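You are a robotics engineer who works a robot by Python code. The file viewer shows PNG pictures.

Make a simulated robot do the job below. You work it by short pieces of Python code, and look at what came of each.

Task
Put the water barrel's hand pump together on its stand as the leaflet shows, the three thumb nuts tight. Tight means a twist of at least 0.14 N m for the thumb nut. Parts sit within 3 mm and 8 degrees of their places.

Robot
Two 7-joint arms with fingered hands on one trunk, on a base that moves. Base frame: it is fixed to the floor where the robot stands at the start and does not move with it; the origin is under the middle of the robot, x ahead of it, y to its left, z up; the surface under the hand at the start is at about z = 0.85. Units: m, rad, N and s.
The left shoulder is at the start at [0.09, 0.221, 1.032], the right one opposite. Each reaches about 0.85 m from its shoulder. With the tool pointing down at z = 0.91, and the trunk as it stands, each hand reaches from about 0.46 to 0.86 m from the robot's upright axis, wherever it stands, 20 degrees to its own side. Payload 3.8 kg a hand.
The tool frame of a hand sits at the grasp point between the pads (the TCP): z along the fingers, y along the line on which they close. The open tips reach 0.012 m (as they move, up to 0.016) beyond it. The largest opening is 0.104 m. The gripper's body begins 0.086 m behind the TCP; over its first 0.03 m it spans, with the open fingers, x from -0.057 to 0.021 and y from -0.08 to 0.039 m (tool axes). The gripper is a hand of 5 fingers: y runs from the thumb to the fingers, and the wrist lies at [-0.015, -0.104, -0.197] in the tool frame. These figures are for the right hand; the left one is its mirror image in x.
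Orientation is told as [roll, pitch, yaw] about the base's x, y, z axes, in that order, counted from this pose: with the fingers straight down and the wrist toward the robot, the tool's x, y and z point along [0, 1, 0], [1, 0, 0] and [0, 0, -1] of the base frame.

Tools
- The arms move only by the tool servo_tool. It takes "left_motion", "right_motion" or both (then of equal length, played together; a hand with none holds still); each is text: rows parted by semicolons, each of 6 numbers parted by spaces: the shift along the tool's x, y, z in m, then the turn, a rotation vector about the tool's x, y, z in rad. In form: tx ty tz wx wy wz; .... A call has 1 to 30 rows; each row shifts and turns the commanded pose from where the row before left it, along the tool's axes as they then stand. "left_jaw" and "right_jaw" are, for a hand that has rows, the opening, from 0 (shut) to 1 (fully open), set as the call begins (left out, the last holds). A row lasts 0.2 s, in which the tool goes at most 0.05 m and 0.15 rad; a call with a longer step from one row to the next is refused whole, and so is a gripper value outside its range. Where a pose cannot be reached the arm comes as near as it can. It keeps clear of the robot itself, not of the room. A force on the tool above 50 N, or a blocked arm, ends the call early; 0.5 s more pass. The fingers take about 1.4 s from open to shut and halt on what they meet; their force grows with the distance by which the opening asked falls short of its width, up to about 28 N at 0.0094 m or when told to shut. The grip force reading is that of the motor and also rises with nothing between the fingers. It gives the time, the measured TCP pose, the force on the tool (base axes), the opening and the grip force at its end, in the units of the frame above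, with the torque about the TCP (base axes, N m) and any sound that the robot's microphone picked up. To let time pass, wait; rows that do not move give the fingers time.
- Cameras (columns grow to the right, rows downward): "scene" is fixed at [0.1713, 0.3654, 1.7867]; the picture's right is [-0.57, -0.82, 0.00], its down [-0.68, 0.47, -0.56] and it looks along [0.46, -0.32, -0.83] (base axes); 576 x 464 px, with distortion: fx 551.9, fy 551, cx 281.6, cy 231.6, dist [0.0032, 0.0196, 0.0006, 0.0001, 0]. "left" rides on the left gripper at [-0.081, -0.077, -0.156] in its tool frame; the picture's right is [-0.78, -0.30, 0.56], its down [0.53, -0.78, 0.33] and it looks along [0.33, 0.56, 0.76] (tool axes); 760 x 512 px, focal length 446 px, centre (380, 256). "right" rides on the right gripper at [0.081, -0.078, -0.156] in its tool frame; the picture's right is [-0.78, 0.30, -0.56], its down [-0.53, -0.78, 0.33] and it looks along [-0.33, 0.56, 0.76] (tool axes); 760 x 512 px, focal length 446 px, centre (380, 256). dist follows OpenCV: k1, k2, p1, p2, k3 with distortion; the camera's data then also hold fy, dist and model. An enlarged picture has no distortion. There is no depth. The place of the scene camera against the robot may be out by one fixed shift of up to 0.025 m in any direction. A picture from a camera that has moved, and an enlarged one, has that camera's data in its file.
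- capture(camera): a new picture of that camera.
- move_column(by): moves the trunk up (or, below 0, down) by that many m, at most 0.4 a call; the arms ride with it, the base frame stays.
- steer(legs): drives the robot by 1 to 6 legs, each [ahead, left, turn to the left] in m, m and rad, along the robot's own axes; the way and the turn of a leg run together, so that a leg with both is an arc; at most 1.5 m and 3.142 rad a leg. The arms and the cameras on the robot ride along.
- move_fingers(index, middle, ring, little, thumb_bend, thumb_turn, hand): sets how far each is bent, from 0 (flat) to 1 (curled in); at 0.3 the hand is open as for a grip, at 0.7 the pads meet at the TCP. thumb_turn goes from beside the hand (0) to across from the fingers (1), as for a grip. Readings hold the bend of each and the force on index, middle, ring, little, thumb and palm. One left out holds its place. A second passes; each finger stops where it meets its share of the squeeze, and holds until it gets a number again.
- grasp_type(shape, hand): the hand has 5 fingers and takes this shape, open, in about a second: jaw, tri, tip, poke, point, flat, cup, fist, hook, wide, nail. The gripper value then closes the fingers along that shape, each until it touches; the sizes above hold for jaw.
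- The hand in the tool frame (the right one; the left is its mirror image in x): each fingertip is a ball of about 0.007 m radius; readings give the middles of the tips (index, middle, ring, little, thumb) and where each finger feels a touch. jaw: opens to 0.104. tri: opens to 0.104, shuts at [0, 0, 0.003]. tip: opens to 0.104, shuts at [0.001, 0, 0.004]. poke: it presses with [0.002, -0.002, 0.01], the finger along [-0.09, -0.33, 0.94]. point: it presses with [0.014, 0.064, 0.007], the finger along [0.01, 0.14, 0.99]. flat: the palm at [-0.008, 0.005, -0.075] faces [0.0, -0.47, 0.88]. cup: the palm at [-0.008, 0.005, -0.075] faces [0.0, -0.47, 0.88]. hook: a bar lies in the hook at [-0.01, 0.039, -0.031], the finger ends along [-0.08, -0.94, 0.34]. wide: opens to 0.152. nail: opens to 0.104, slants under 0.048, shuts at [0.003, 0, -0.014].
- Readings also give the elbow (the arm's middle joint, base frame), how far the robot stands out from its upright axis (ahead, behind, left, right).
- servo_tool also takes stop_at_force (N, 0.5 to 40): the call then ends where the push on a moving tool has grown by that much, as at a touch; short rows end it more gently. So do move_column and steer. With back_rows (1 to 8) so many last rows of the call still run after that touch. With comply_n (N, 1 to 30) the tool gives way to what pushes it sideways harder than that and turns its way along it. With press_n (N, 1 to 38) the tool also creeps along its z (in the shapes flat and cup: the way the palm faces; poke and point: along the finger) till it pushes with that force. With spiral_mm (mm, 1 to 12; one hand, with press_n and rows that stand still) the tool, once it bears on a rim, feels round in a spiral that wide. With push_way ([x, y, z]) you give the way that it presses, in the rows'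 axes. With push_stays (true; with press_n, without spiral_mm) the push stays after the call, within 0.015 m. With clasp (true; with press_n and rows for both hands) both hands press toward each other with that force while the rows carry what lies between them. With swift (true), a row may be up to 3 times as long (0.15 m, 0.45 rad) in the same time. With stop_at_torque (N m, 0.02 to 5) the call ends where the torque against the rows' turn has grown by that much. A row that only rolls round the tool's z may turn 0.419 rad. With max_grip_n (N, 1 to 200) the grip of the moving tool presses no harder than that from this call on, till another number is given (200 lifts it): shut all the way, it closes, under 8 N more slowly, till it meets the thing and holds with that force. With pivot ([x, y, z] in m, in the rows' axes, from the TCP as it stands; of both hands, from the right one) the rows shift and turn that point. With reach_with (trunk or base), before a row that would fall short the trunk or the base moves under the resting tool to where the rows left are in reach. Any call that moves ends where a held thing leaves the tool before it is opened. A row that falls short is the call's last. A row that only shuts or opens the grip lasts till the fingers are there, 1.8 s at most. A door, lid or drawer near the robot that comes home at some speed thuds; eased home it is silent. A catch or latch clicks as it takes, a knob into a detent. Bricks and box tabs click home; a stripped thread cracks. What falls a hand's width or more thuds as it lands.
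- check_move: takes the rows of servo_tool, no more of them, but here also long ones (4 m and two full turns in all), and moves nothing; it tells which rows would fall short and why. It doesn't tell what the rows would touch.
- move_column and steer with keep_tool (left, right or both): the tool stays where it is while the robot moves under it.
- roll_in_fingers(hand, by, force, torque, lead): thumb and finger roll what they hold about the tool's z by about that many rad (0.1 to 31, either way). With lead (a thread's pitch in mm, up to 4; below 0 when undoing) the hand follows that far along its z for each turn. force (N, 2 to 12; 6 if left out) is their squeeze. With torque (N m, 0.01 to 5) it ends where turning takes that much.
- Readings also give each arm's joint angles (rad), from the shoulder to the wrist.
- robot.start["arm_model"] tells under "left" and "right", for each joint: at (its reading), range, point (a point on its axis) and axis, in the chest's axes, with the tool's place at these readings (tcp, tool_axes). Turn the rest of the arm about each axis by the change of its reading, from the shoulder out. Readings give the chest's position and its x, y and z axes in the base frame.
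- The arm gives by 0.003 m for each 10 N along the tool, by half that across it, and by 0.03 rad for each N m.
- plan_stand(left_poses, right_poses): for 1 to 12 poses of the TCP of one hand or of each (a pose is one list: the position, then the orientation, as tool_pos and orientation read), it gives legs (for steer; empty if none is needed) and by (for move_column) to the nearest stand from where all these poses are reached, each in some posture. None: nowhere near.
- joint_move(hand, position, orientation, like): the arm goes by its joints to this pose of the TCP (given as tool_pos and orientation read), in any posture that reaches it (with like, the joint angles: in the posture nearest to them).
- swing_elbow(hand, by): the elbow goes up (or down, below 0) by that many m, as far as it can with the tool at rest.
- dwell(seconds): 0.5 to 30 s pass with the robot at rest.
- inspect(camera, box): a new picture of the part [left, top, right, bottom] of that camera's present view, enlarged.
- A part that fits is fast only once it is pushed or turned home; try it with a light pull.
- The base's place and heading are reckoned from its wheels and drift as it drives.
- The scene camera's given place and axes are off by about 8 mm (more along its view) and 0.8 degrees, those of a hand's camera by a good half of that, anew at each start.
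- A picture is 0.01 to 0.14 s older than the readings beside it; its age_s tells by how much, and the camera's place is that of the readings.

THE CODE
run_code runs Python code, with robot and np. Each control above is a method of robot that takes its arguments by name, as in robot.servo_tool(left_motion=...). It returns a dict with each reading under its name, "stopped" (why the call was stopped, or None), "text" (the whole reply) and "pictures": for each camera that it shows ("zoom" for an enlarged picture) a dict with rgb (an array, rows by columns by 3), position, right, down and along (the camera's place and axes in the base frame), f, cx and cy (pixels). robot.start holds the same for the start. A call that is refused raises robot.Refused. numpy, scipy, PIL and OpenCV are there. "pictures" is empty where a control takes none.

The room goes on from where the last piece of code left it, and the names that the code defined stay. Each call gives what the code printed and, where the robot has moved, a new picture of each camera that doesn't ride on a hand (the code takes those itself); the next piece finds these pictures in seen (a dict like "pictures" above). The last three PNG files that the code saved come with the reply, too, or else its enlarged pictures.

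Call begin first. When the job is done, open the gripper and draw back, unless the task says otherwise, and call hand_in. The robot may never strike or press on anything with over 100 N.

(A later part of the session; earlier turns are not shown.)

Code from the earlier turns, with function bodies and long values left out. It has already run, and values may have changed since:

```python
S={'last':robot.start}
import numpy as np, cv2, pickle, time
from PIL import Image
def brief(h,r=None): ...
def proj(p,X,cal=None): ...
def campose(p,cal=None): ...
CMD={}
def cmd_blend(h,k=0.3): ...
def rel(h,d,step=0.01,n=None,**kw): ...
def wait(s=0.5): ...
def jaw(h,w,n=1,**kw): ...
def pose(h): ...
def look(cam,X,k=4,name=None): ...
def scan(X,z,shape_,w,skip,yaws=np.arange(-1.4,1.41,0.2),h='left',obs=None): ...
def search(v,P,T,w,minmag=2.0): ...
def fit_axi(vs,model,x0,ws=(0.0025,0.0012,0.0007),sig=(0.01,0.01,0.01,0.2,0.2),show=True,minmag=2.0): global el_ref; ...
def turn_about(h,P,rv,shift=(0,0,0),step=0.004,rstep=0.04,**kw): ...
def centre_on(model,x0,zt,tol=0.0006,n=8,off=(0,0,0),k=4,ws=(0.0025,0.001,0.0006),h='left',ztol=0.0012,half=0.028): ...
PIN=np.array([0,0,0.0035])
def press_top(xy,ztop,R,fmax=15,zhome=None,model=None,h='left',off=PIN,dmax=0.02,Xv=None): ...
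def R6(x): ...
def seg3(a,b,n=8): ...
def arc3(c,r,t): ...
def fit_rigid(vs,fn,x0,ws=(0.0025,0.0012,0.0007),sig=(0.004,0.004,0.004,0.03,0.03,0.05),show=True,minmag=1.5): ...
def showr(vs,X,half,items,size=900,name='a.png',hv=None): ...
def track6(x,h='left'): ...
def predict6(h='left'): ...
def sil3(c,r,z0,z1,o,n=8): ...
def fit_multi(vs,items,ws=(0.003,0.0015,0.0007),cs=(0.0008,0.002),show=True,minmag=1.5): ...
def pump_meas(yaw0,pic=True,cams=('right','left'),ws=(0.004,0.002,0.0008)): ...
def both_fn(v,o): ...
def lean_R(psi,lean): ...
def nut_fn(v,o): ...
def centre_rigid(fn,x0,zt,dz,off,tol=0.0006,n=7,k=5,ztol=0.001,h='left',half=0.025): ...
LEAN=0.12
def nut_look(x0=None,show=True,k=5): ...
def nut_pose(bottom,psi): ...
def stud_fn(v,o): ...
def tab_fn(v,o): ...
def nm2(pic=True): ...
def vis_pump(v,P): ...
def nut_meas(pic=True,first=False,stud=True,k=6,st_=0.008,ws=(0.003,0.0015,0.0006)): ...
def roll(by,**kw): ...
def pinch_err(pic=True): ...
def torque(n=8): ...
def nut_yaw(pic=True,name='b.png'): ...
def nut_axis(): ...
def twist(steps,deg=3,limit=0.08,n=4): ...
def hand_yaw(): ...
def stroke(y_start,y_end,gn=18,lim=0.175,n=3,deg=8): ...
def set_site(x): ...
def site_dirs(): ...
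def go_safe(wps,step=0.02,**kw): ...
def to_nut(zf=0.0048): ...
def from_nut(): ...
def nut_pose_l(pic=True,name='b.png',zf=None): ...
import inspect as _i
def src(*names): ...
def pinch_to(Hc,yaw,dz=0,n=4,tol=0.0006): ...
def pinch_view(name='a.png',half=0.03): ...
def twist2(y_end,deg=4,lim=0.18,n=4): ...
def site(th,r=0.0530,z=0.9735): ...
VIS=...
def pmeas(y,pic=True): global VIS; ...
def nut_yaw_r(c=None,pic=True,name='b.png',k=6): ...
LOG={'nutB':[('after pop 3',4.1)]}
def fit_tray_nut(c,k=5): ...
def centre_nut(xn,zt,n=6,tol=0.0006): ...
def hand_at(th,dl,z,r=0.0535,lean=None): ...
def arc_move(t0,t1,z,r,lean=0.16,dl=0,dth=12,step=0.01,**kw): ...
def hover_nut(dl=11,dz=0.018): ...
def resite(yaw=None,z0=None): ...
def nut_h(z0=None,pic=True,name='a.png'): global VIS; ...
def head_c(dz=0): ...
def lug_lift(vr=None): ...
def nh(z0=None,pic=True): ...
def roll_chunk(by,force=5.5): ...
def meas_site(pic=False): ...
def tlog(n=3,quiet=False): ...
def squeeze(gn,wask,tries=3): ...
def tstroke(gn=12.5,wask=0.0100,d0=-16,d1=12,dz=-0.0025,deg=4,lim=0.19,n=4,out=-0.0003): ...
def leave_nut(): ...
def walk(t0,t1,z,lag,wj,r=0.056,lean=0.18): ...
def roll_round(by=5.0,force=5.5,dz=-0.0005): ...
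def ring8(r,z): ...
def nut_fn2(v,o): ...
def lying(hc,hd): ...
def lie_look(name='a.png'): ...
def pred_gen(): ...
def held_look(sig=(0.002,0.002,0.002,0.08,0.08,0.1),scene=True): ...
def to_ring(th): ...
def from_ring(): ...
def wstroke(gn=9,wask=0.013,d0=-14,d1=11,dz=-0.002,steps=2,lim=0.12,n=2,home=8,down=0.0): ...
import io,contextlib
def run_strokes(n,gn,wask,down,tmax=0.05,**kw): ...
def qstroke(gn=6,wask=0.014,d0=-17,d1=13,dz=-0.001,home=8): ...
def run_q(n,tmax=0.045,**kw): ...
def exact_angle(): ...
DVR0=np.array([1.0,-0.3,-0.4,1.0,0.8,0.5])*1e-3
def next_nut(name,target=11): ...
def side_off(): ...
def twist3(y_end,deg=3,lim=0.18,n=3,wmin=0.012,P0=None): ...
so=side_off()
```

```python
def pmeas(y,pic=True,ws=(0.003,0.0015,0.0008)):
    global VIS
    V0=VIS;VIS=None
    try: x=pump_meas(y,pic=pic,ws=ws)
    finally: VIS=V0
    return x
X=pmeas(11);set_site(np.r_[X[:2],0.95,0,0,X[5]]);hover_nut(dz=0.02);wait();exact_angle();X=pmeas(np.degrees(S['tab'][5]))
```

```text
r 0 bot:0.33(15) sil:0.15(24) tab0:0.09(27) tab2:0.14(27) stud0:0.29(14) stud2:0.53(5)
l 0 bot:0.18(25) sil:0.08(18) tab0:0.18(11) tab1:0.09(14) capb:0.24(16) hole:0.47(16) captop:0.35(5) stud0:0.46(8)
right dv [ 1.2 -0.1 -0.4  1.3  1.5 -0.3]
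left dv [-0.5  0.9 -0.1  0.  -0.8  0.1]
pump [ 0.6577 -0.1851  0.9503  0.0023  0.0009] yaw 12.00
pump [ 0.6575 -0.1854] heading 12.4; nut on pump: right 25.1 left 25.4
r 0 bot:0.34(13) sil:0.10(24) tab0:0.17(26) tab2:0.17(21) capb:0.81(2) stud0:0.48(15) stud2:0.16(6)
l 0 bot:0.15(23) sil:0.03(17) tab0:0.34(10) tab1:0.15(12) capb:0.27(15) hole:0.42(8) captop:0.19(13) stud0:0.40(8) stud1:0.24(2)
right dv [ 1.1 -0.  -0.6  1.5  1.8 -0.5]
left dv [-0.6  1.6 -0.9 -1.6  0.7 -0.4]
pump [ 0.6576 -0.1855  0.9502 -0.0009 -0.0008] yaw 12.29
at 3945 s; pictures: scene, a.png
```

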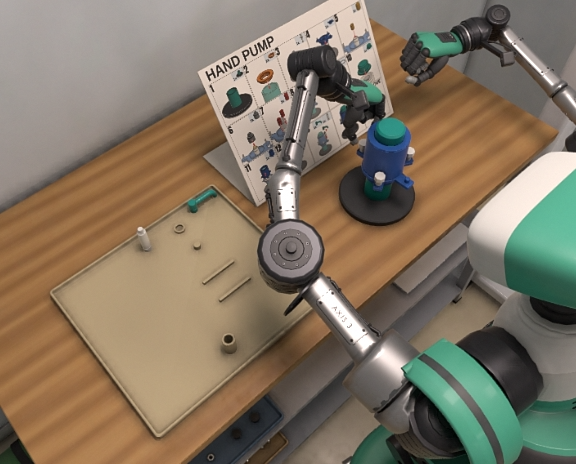

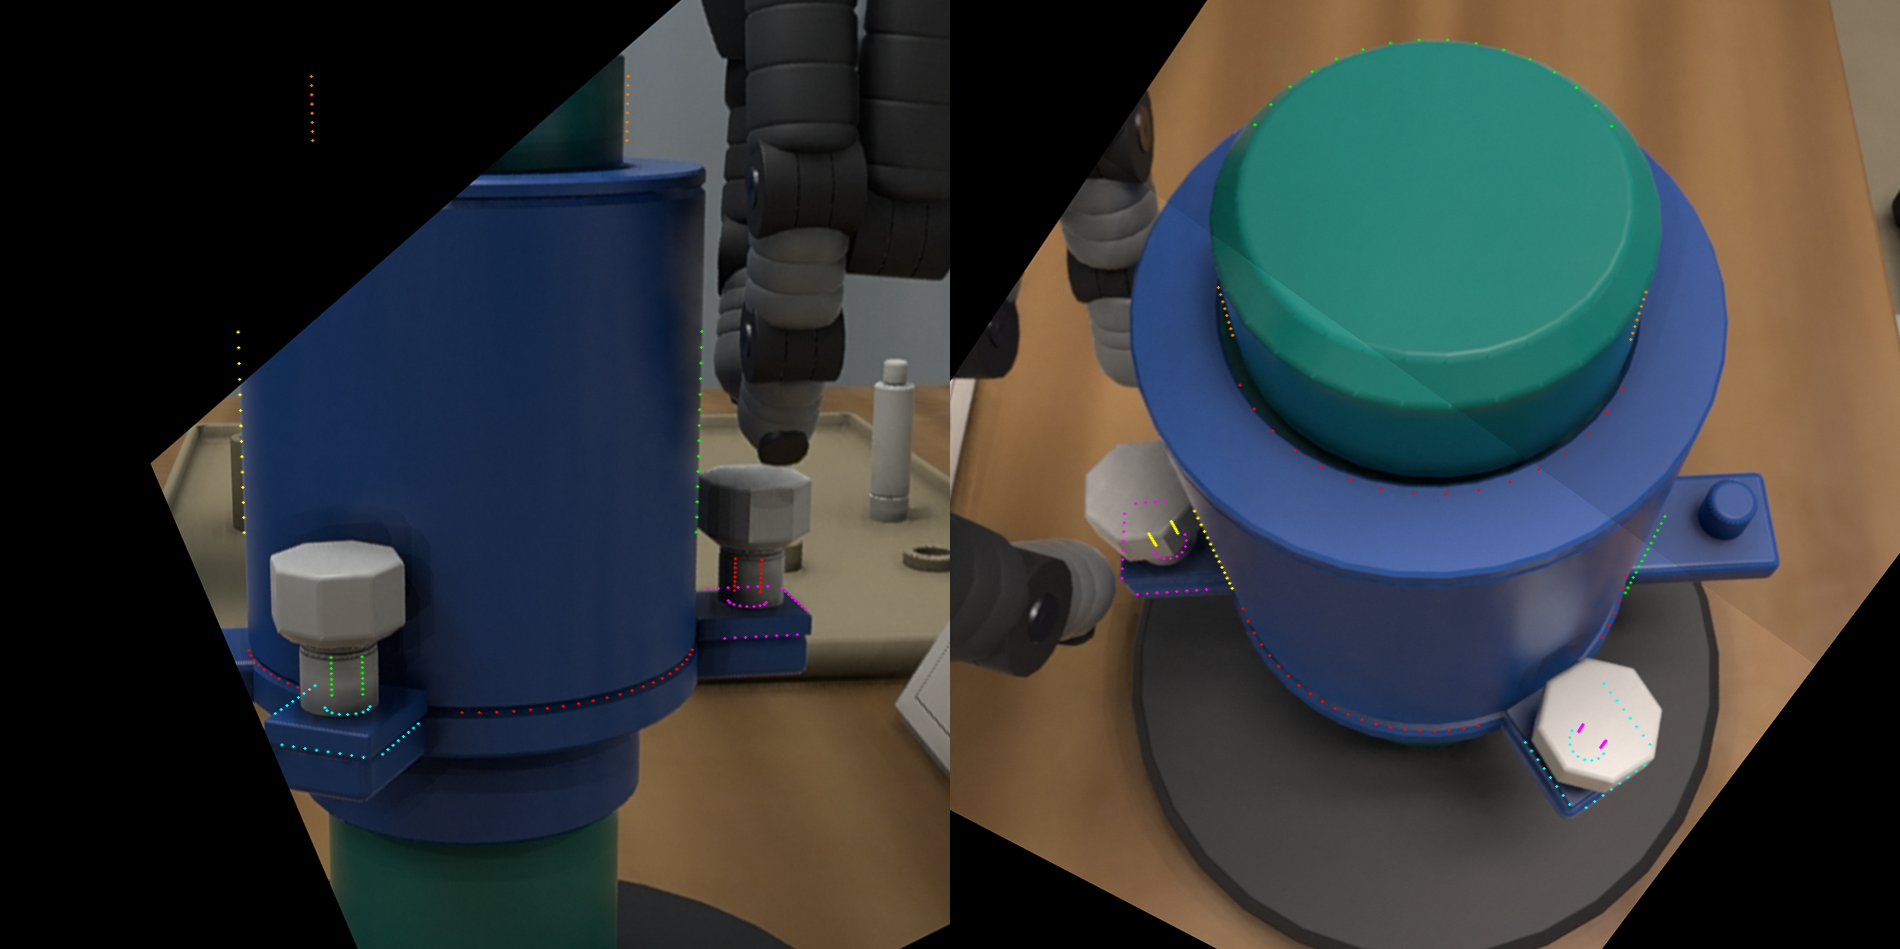

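```python
for i in range(2):
    so=side_off();print(so)
    o=tstroke(gn=13.5,wask=0.009,d0=-15,d1=12,dz=-0.003,out=so+0.0002,deg=5.4,n=4,lim=0.19)
    exact_angle()
    if o is None or o[0]>0.175 or o[2]<0.012: break
Image.fromarray(np.zeros((8,8,3),np.uint8)).save('a.png')
```

```text
-0.0006
pinch err (tool) mm [-0.2 -0.4  3.3] yaw -62.9
   weak squeeze [11.8 11.4]
   weak squeeze [11.6 10.9]
 yaw -63 Tz 0.005/-0.004 Fr -0.1 Fz -0.3 w 15.6/16.2 ff [12.0, 12.1] x [0. 0.]
 yaw -68 Tz 0.050/0.045 Fr -0.1 Fz -0.1 w 15.5/15.3 ff [13.0, 12.0] x [ 0.  -0.5]
 yaw -73 Tz 0.145/0.143 Fr 2.4 Fz 0.2 w 14.9/15.8 ff [13.3, 11.2] x [-2.9 -0.5]
 yaw -79 Tz 0.090/0.139 Fr 1.5 Fz -0.0 w 14.1/17.4 ff [12.7, 10.0] x [-1.1 -0.5]
 yaw -84 Tz 0.177/0.158 Fr 1.4 Fz 0.9 w 14.1/17.4 ff [13.3, 10.7] x [-1.1 -0.5]
 yaw -90 Tz 0.185/0.191 Fr 1.2 Fz 0.3 w 15.2/16.1 ff [14.0, 10.9] x [-2.5 -0.5]
nut yaw 28.7, on pump 16.3 (mod 45), flats vs pinch 5.7, inliers 19, centre in tool [-3.1 -2.2  1. ]
== turned 9 (sum 9) peak torque 0.188 site 12.6
pump [ 0.6578 -0.1846] heading 10.5; nut on pump: right 19.2 left 18.8
at 3983 s; pictures: scene, a.png
```

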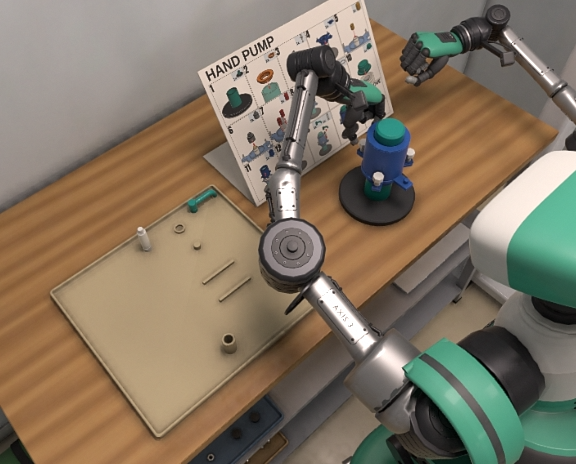

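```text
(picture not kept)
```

```python
next_nut('C',11);print(LOG['exact'])
th=np.degrees(S['tab'][5]);go_safe([hand_at(th,0,1.0,0.063,0.16)],step=0.006,stop_at_force=2.5)
print(walk(th+120,68,0.972,7.5,0.032,r=0.054,lean=0.14));arc_move(68,12,1.0,0.066);wait()
X=pmeas(68-120)
```

```text
True left pos [ 0.7123 -0.1851  0.9766] rpy [-0.14  -0.005 -1.543] F [0.6, 0.6, 0.5] T [-0.04, -0.01, 0.0] w 0.0328 grip 0.1 ff [0.0, 0.1, 0.1, 0.0, 0.3, 0.0] stop=None
r 0 bot:0.13(29) sil:0.48(21) tab0:0.38(26) tab2:0.30(19) capb:0.06(8) stud0:0.42(9) stud2:0.16(6)
l 0 bot:0.22(19) sil:0.06(27) tab0:0.27(14) tab1:0.24(13) capb:0.29(14) hole:0.18(16) captop:0.42(14) stud0:0.42(11)
right dv [ 1.   0.1 -0.3  1.5  1.4 -0.7]
left dv [-1.8  0.5 -0.7 -0.9 -1.1  0.8]
pump [ 0.6573 -0.1851  0.9501 -0.0025  0.0012] yaw 11.83
pump [ 0.6575 -0.1851] heading 11.9; nut on pump: right 19.3 left 19.2
[('C', np.float64(29.1)), ('C', np.float64(19.9)), ('B', np.float64(15.9)), ('B', np.float64(13.1)), ('B', np.float64(11.5)), ('A', np.float64(30.9)), ('A', np.float64(25.2)), ('A', np.float64(19.0)), ('C', np.float64(19.3))]
True left pos [ 0.6829 -0.1394  0.9754] rpy [-0.139  0.005 -0.545] F [-0.4, 0.5, 0.5] T [-0.01, 0.0, 0.02] w 0.0334 grip 0.1 ff [0.0, 0.0, 0.0, 0.0, 0.5, 0.0] stop=None
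True
r 0 bot:0.07(24) sil:0.07(24) tab0:0.31(21) stud0:0.25(7)
l 0 bot:0.14(26) sil:0.21(28) tab1:0.30(12) tab2:0.33(10) capb:0.30(16) hole:0.16(14) captop:0.17(13)
right dv [ 1.5  0.2 -1.5  0.7  0.5  0.1]
left dv [-0.8  0.3 -0.4  0.3 -2.3  0.7]
pump [ 0.6579 -0.1843  0.9501  0.0022  0.0031] yaw -51.85
at 4058 s; pictures: scene, a.png
```

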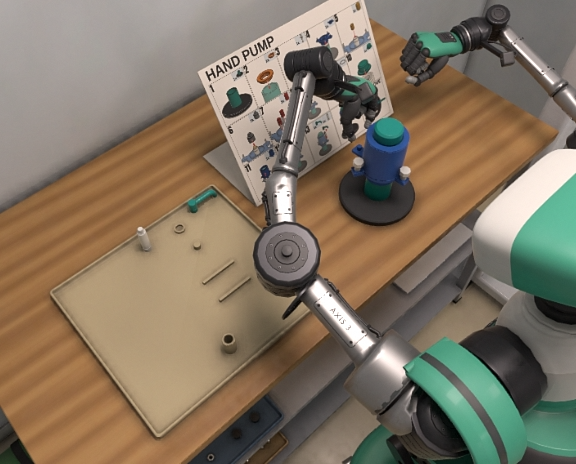

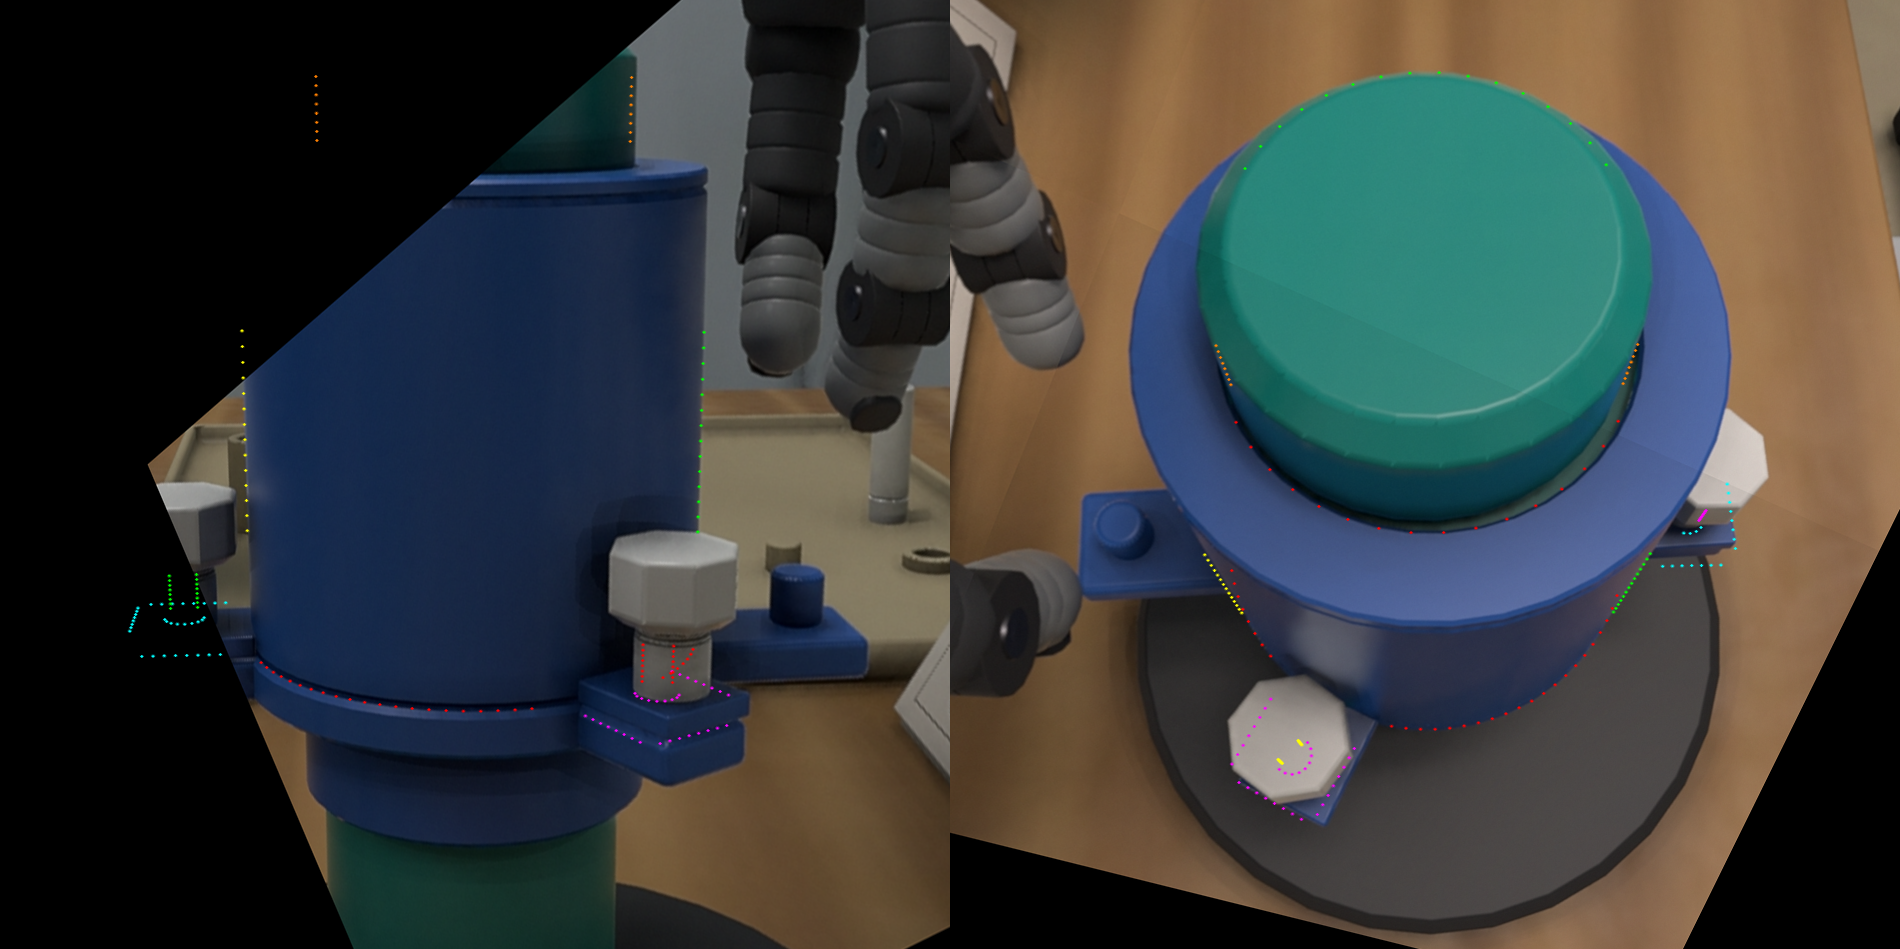

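```python
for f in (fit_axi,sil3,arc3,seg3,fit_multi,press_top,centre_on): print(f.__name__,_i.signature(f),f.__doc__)
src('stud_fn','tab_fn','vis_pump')
from_ring();wait()
ims=[]
for box in ([215,250,350,340],[230,300,365,390],[260,380,395,512]):
    r=robot.inspect(camera='right',box=box);ims.append(cv2.resize(np.rot90(r['pictures']['zoom']['rgb'],1).copy(),(600,900),interpolation=cv2.INTER_CUBIC))
Image.fromarray(np.clip(np.hstack(ims).astype(float)*1.5,0,255).astype(np.uint8)).save('a.png')
```

```text
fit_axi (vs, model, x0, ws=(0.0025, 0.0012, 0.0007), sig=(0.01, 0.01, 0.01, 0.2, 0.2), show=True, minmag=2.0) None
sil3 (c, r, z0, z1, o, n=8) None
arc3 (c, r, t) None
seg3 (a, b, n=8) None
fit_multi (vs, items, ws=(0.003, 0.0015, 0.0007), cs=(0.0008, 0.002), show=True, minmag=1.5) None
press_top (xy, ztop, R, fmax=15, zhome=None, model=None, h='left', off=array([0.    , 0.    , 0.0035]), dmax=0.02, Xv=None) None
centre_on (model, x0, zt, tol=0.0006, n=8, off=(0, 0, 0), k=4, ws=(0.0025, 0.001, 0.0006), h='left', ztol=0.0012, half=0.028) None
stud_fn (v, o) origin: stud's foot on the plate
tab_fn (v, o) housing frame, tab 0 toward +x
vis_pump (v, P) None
at 4063 s; pictures: scene, a.png
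```

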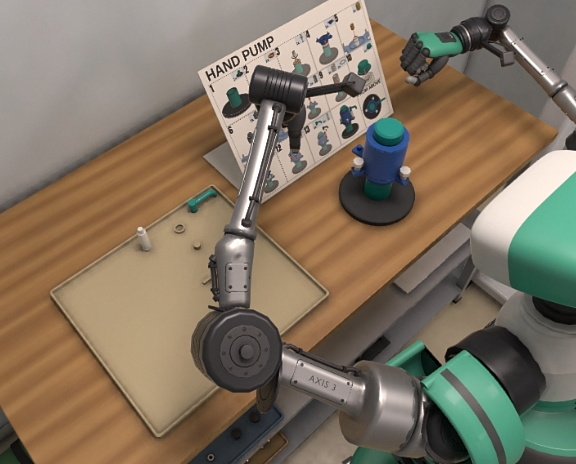

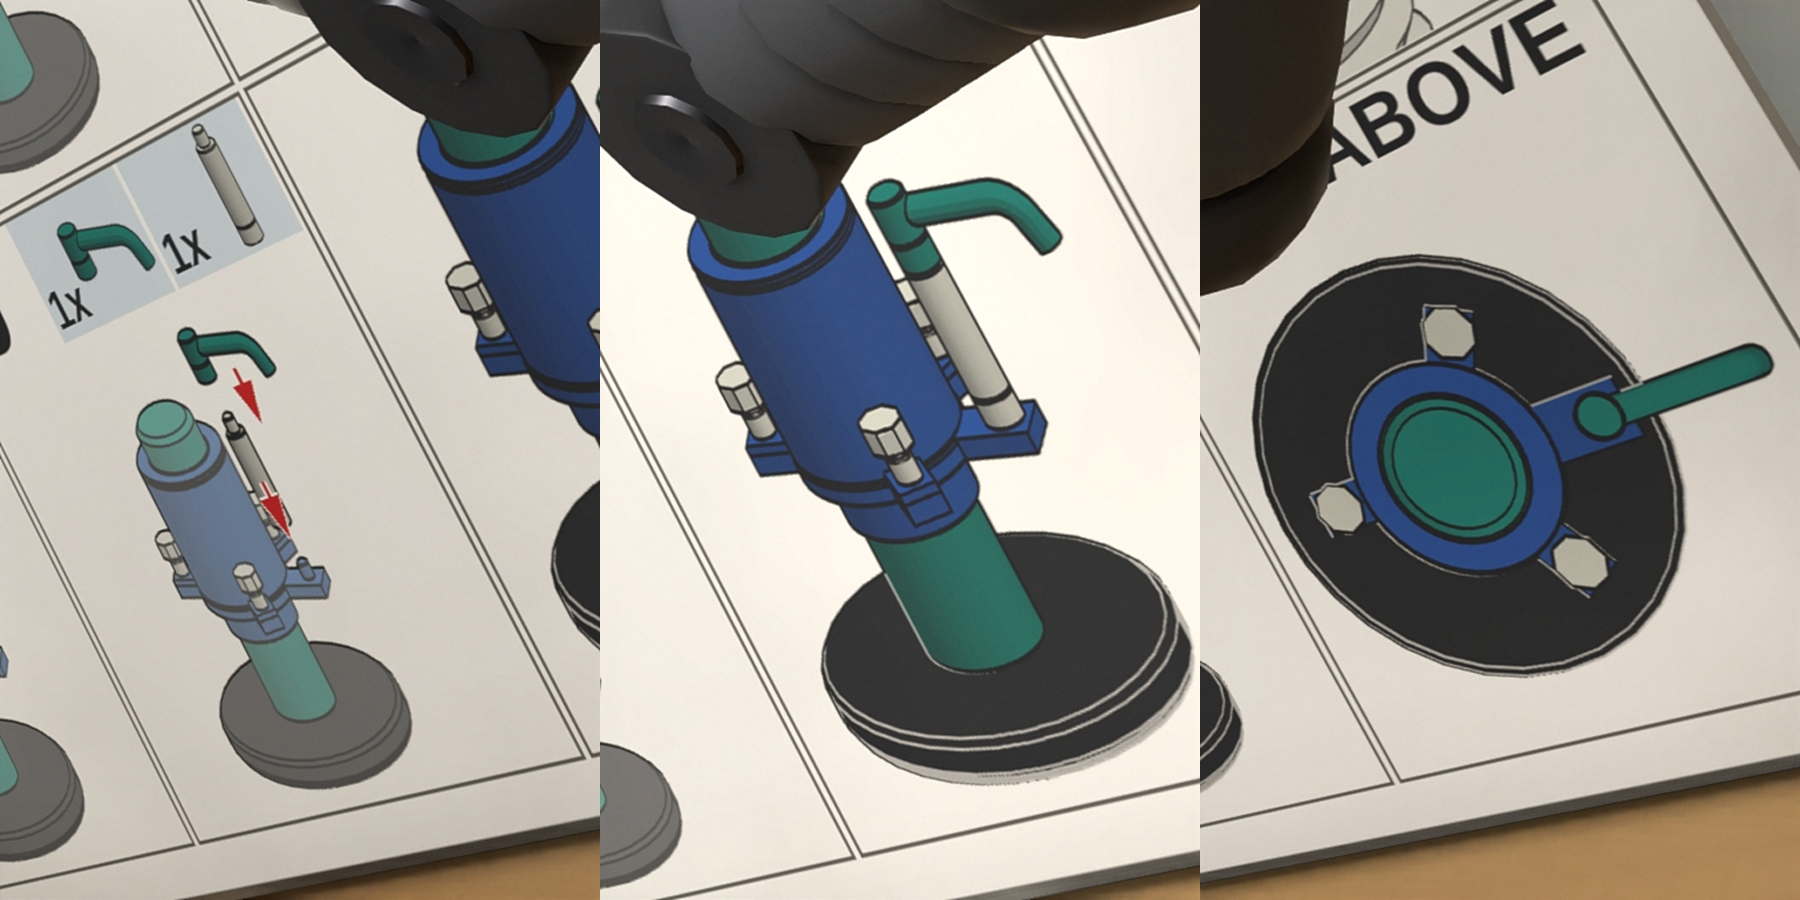

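```python
def lines(r,z0,z1,o,n=10,c=(0,0)):
    d=o[:2]-c;D=np.linalg.norm(d);a0=np.arctan2(d[1],d[0]);b=np.arccos(r/D);zs=np.linspace(z0,z1,n)
    P=np.vstack([np.c_[np.full(n,c[0]+r*np.cos(a0+s*b)),np.full(n,c[1]+r*np.sin(a0+s*b)),zs] for s in (1,-1)]);return P,np.tile([0,0,1.],(2*n,1))
def arc(r,z,o,side,span=1.2,n=14,c=(0,0)):
    d=o[:2]-c;a=np.arctan2(d[1],d[0])+(np.pi if side=='far' else 0)+np.linspace(-span,span,n)
    return np.c_[c[0]+r*np.cos(a),c[1]+r*np.sin(a),np.full(n,z)],np.c_[-np.sin(a),np.cos(a),0*a]
RS=dict(r=0.008,zs=0.059,zt=0.069,rp=0.005)
def riser_fn(v,o):
    out=[('body',lines(RS['r'],0.002,RS['zs']-0.002,o,18)),('foot',arc(RS['r']-0.0002,0.0002,o,'near')),('ptop',arc(RS['rp']-0.0002,RS['zt']-0.0001,o,'far',1.1,10))]
    if o[2]<0.6*np.linalg.norm(o[:2])+RS['zt']: out.append(('peg',lines(RS['rp'],RS['zs']+0.003,RS['zt']-0.001,o,5)))
    return out
XR=np.array([0.8093,0.2765,0.857]);print(scan(XR[:2],0.906,'tip',0.03,('riser','nutA','nutC')))
jaw('left',0.030,max_grip_n=3.5)
RR_=lean_R(np.radians(0),LEAN)
ok=go_safe([([0.76,0.2,1.06],RR_),(np.r_[XR[:2],1.0],RR_)],step=0.025);wait();cmd_blend('left',0.4)
go_safe([(np.r_[XR[:2],0.95]-RR_@PIN,RR_)],step=0.008,stop_at_force=2);wait()
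c=XR+[0,0,0.035];vl=look('left',c,3);vr=look('right',c,6);vs_=look('scene',c,6)
for v in (vl,vs_): v['dv']=np.zeros(6)
vr['dv']=DVR0.copy()
showr([vl,vr,vs_],c,0.045,[(riser_fn,np.r_[XR,0,0,0])],660)
```

```text
yaw -1.4 rim 40 discsock 48 springpeg 76 | yaw -1.2 rim 37 discsock 49 springpeg 80 | yaw -1.0 rim 35 discsock 50 springpeg 84 | yaw -0.8 rim 33 discsock 53 springpeg 88 | yaw -0.6 rim 32 discsock 56 springpeg 92 | yaw -0.4 rim 31 discsock 59 springpeg 89 | yaw -0.2 rim 30 discsock 63 springpeg 84 | yaw -0.0 rim 30 discsock 67 springpeg 81 | yaw 0.2 rim 30 discsock 66 springpeg 77 | yaw 0.4 rim 30 discsock 62 springpeg 74 | yaw 0.6 rim 31 discsock 59 springpeg 71 | yaw 0.8 rim 31 discsock 55 springpeg 69 | yaw 1.0 rim 33 discsock 52 springpeg 69 | yaw 1.2 rim 34 discsock 50 springpeg 69 | yaw 1.4 rim 36 discsock 49 springpeg 71 | 
None
at 4071 s; pictures: scene, a.png
```

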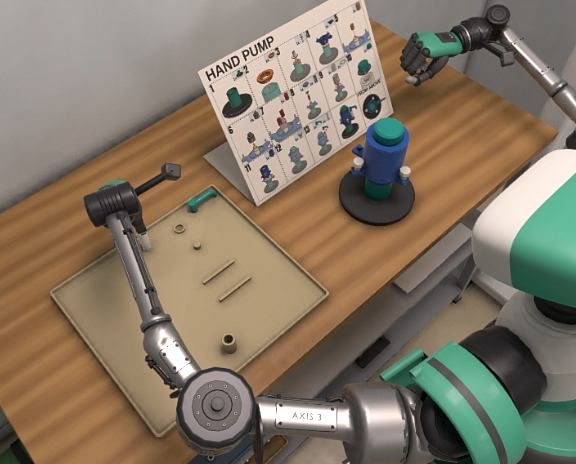

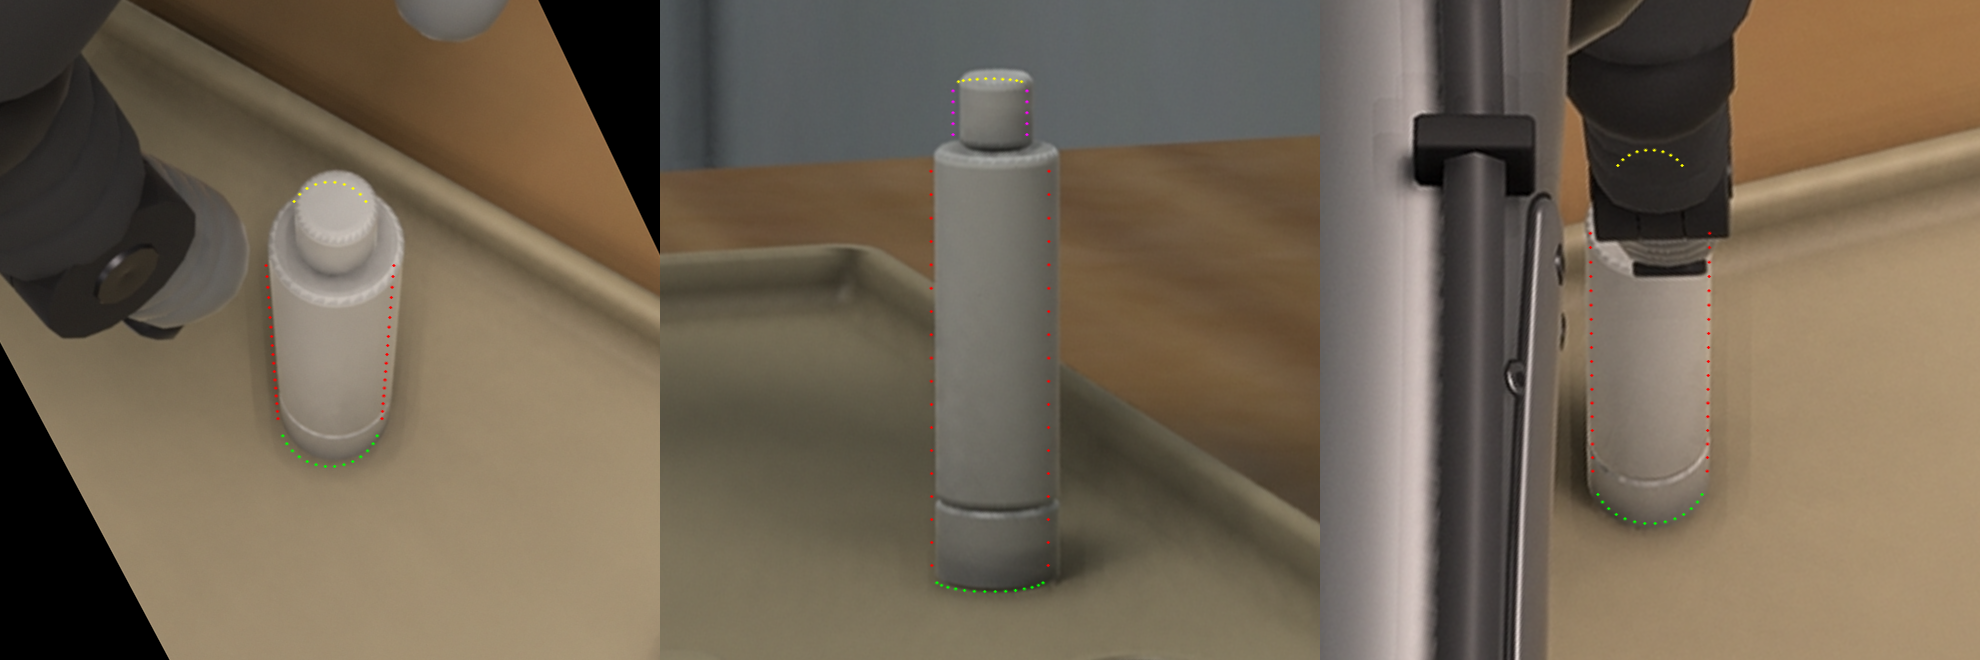

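```python
RS.update(r=0.0084,zs=0.060,zt=0.0698)
def riser_fit(x,sig=(0.003,0.003,0.0002,0.001,0.001,1e-5),k=3,show=False,pic=False,ws=(0.002,0.001,0.0005)):
    c=x[:3]+R6(x)@[0,0,0.04];v=look('left',c,k);v['dv']=np.zeros(6)
    x=fit_rigid([v],riser_fn,x,ws=ws,sig=sig,show=show)
    if pic: showr([v],c,0.04,[(riser_fn,x)],800)
    return x
def centre_part(fitter,x,off,n=7,tol=0.0008):
    """bring the pinch to the point off (part frame)"""
    G=[]
    for i in range(n):
        x=fitter(x);p,R=pose('left');e=x[:3]+R6(x)@off-(p+R@PIN);print(np.round(e*1000,1),end=' ')
        if (np.linalg.norm(e[:2])<tol and abs(e[2])<0.0015) or i==n-1: break
        if abs(e[2])<0.003: G.append(CMD['left'][0]+e);w=0.7**np.arange(len(G))[::-1];g=(np.array(G)*w[:,None]).sum(0)/w.sum();d=g-CMD['left'][0]
        else: d=e
        r=rel('left',d,step=0.003,stop_at_force=1.5);wait()
        if r['stopped']: print('STOP');break
    print();return x,e
xr=riser_fit(np.r_[XR[:2],0.8568,0,0,0],show=True);print(xr)
xr,e=centre_part(riser_fit,xr,np.array([0,0,0.082]),n=2)
xr,e=centre_part(riser_fit,xr,np.array([0,0,0.050]))
xr=riser_fit(xr,show=True,pic=True)
```

```text
pose [ 0.8107  0.2766  0.8568 -0.0001  0.0001] yaw -0.00 lbody:0.06(34) lfoot:0.22(8) lptop:0.03(10)
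[ 0.8107  0.2766  0.8568 -0.0001  0.0001 -0.    ]
[  1.1   0.3 -11.6] [ 0.5  1.3 -0.5] 
[  0.5   1.3 -32.5] [ 3.1 -0.4  1.1] [-0.8 -0.8  0.5] [-0.2  1.3  0.5] [-2.3 -0.9  0.7] [-0.5 -0.3 -0.6] 
pose [ 0.8128  0.2782  0.8571 -0.0007  0.0003] yaw 0.00 lbody:0.08(27) lfoot:0.10(12) lptop:0.21(2)
at 4081 s; pictures: scene, a.png
```

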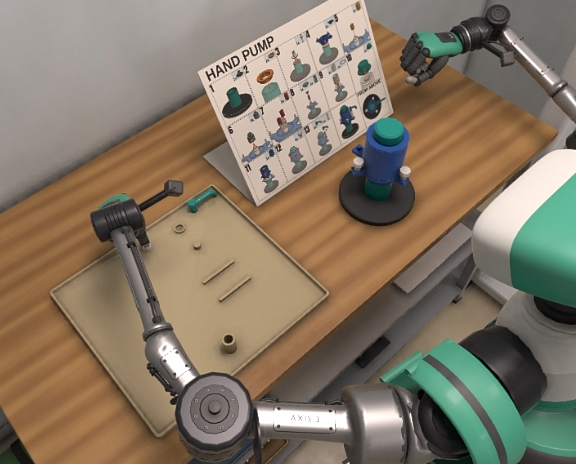

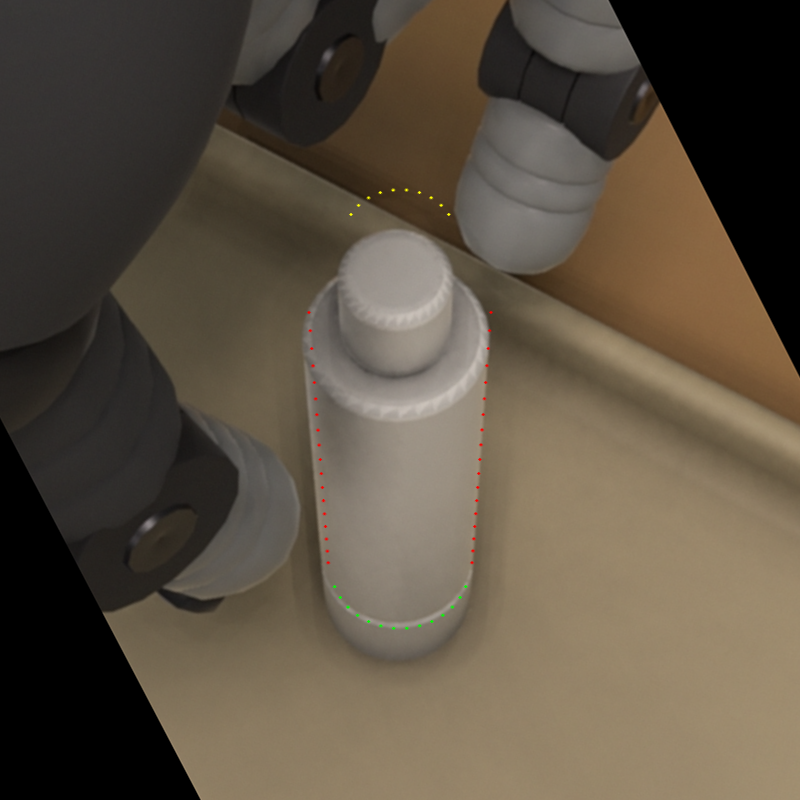

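```python
def riser_fn(v,o):
    out=[('body',lines(RS['r'],0.002,RS['zs']-0.002,o,14)),('foot',arc(RS['r']-0.0002,0.0003,o,'near',1.1,10)),('groove',arc(RS['r'],0.0108,o,'near',1.1,10)),('ptop',arc(RS['rp']-0.0001,RS['zt']-0.0003,o,'far',1.3,14))]
    if o[2]<0.6*np.linalg.norm(o[:2])+RS['zt']: out.append(('peg',lines(RS['rp'],RS['zs']+0.003,RS['zt']-0.001,o,5)))
    return out
def inliers(v,fn,x,thr=0.2):
    R=R6(x);o=R.T@(campose(v)[0]-x[:3]);n=0
    for nm,(P,T) in fn(v,o):
        Pw=x[:3]+P@R.T
        try: e=search(v,Pw,T@R.T,0.0005,3)
        except Exception: continue
        if e is None or len(e[1])==0: continue
        n+=(np.abs(((proj(v,Pw[e[0]])-e[1])*e[2]).sum(1)*e[3]*1000)<thr).sum()
    return n
def multi_fit(fn,x,c,sig,k=3,ds=(0,-0.003,0.003),ws=(0.0015,0.0008,0.0005),pic=False,half=0.04):
    v=look('left',c,k);d=campose(v)[0]-c;d[2]=0;d/=np.linalg.norm(d);best=(-1,None)
    for s in ds:
        v['dv']=np.zeros(6);y=x.copy();y[:3]+=s*d
        try: y=fit_rigid([v],fn,y,ws=ws,sig=sig,show=False)
        except ValueError: continue
        n=inliers(v,fn,y)
        if n>best[0]: best=(n,y)
    if pic: showr([v],c,half,[(fn,best[1])],800)
    print('[%d]'%best[0],end='');return best[1]
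def riser_fit(x,pic=False,sig=(0.003,0.003,0.0002,0.001,0.001,1e-5)): return multi_fit(riser_fn,x,x[:3]+R6(x)@[0,0,0.04],sig,pic=pic)
xr=riser_fit(np.r_[0.8100,0.2760,0.8568,0,0,0])
xr,e=centre_part(riser_fit,xr,np.array([0,0,0.050]))
xr=riser_fit(xr,pic=True);print(xr)
```

```text
[50][50][-3.9 -2.7 -0.8] [50][ 2.5 -1.1  0. ] [50][0.2 2.3 1.1] [50][-0.6 -0.  -0.3] 
[50][ 0.8096  0.2755  0.8571 -0.0003  0.0004 -0.    ]
at 4084 s; pictures: scene, a.png
```

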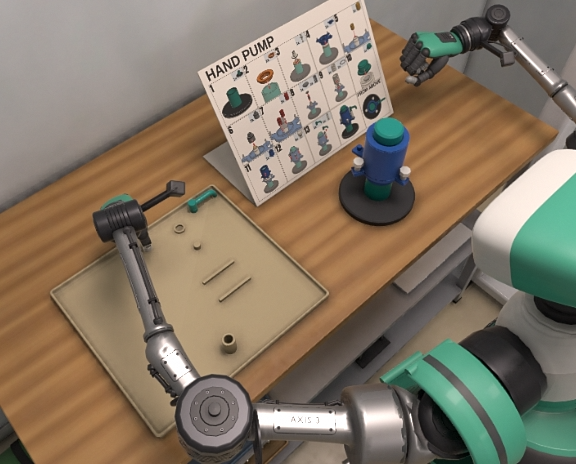

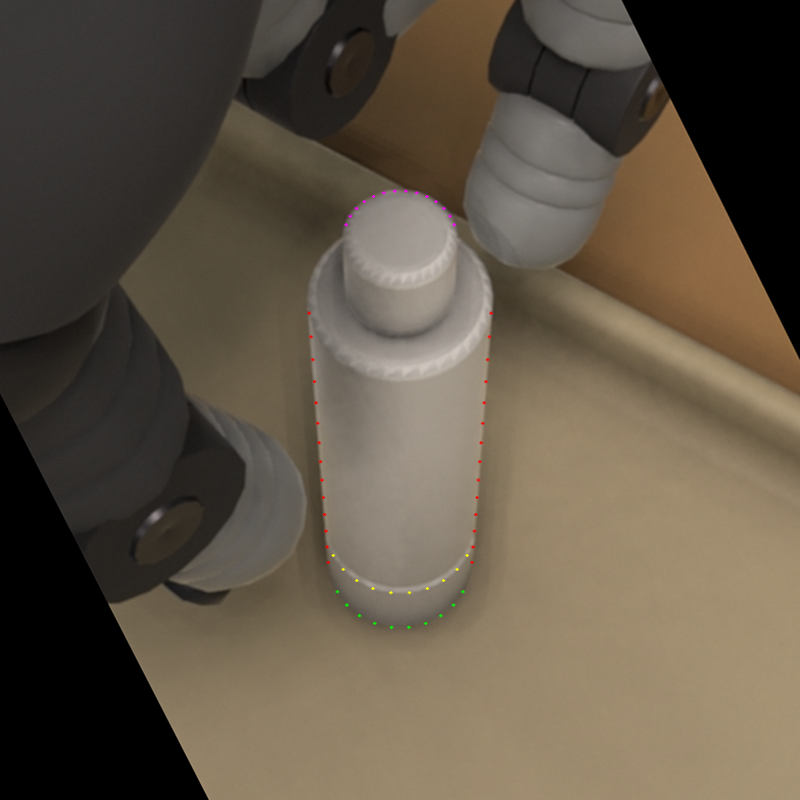

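```python
track6(xr);jaw('left',0.0,max_grip_n=4);wait(1.0);wait(1.0);tlog(2)
rel('left',[0,0,0.012],step=0.003);rel('left',[0,0,0.03],step=0.008);wait();print(brief('left'))
x=predict6();c=x[:3]+[0,0,0.035];vl=look('left',c,3);vr=look('right',c,6);vl['dv']=np.zeros(6);vr['dv']=DVR0.copy()
V0=VIS;VIS=None
x=fit_multi([vl,vr],[(riser_fn,x,(0.002,0.002,0.001,0.05,0.05,1e-5))],ws=(0.002,0.001,0.0005))[0];VIS=V0;track6(x);print(x,S['h6'][1][:,2])
showr([vl,vr],c,0.045,[(riser_fn,x)],800)
```

```text
yaw -0 Tz -0.020/0.013 Fr 0.2 Fz -0.1 w 11.6/13.5 ff [4.5, 4.3] x [-0.7  0.1]
left pos [0.8101 0.2715 0.9521] rpy [-0.118 -0.003 -0.005] F [-0.3, -0.7, 0.0] T [-0.02, 0.0, 0.01] w 0.0116 grip 4.2 ff [4.4, 0.0, 0.1, 0.1, 4.4, 0.0] stop=None
l 0 body:0.05(21) foot:0.05(10) groove:0.07(2) ptop:0.04(14)
r 0 body:0.15(25) foot:0.07(10) groove:0.07(10) ptop:0.07(13) peg:0.08(9)
left dv [-0.2 -0.1  0.1 -0.2 -0.2  0.2]
right dv [ 0.8 -0.1 -0.4 -0.  -0.  -0.6]
[ 0.8067  0.2724  0.8988 -0.0039 -0.02   -0.    ] [-0.1139 -0.017  -0.9933]
at 4092 s; pictures: scene, a.png
```

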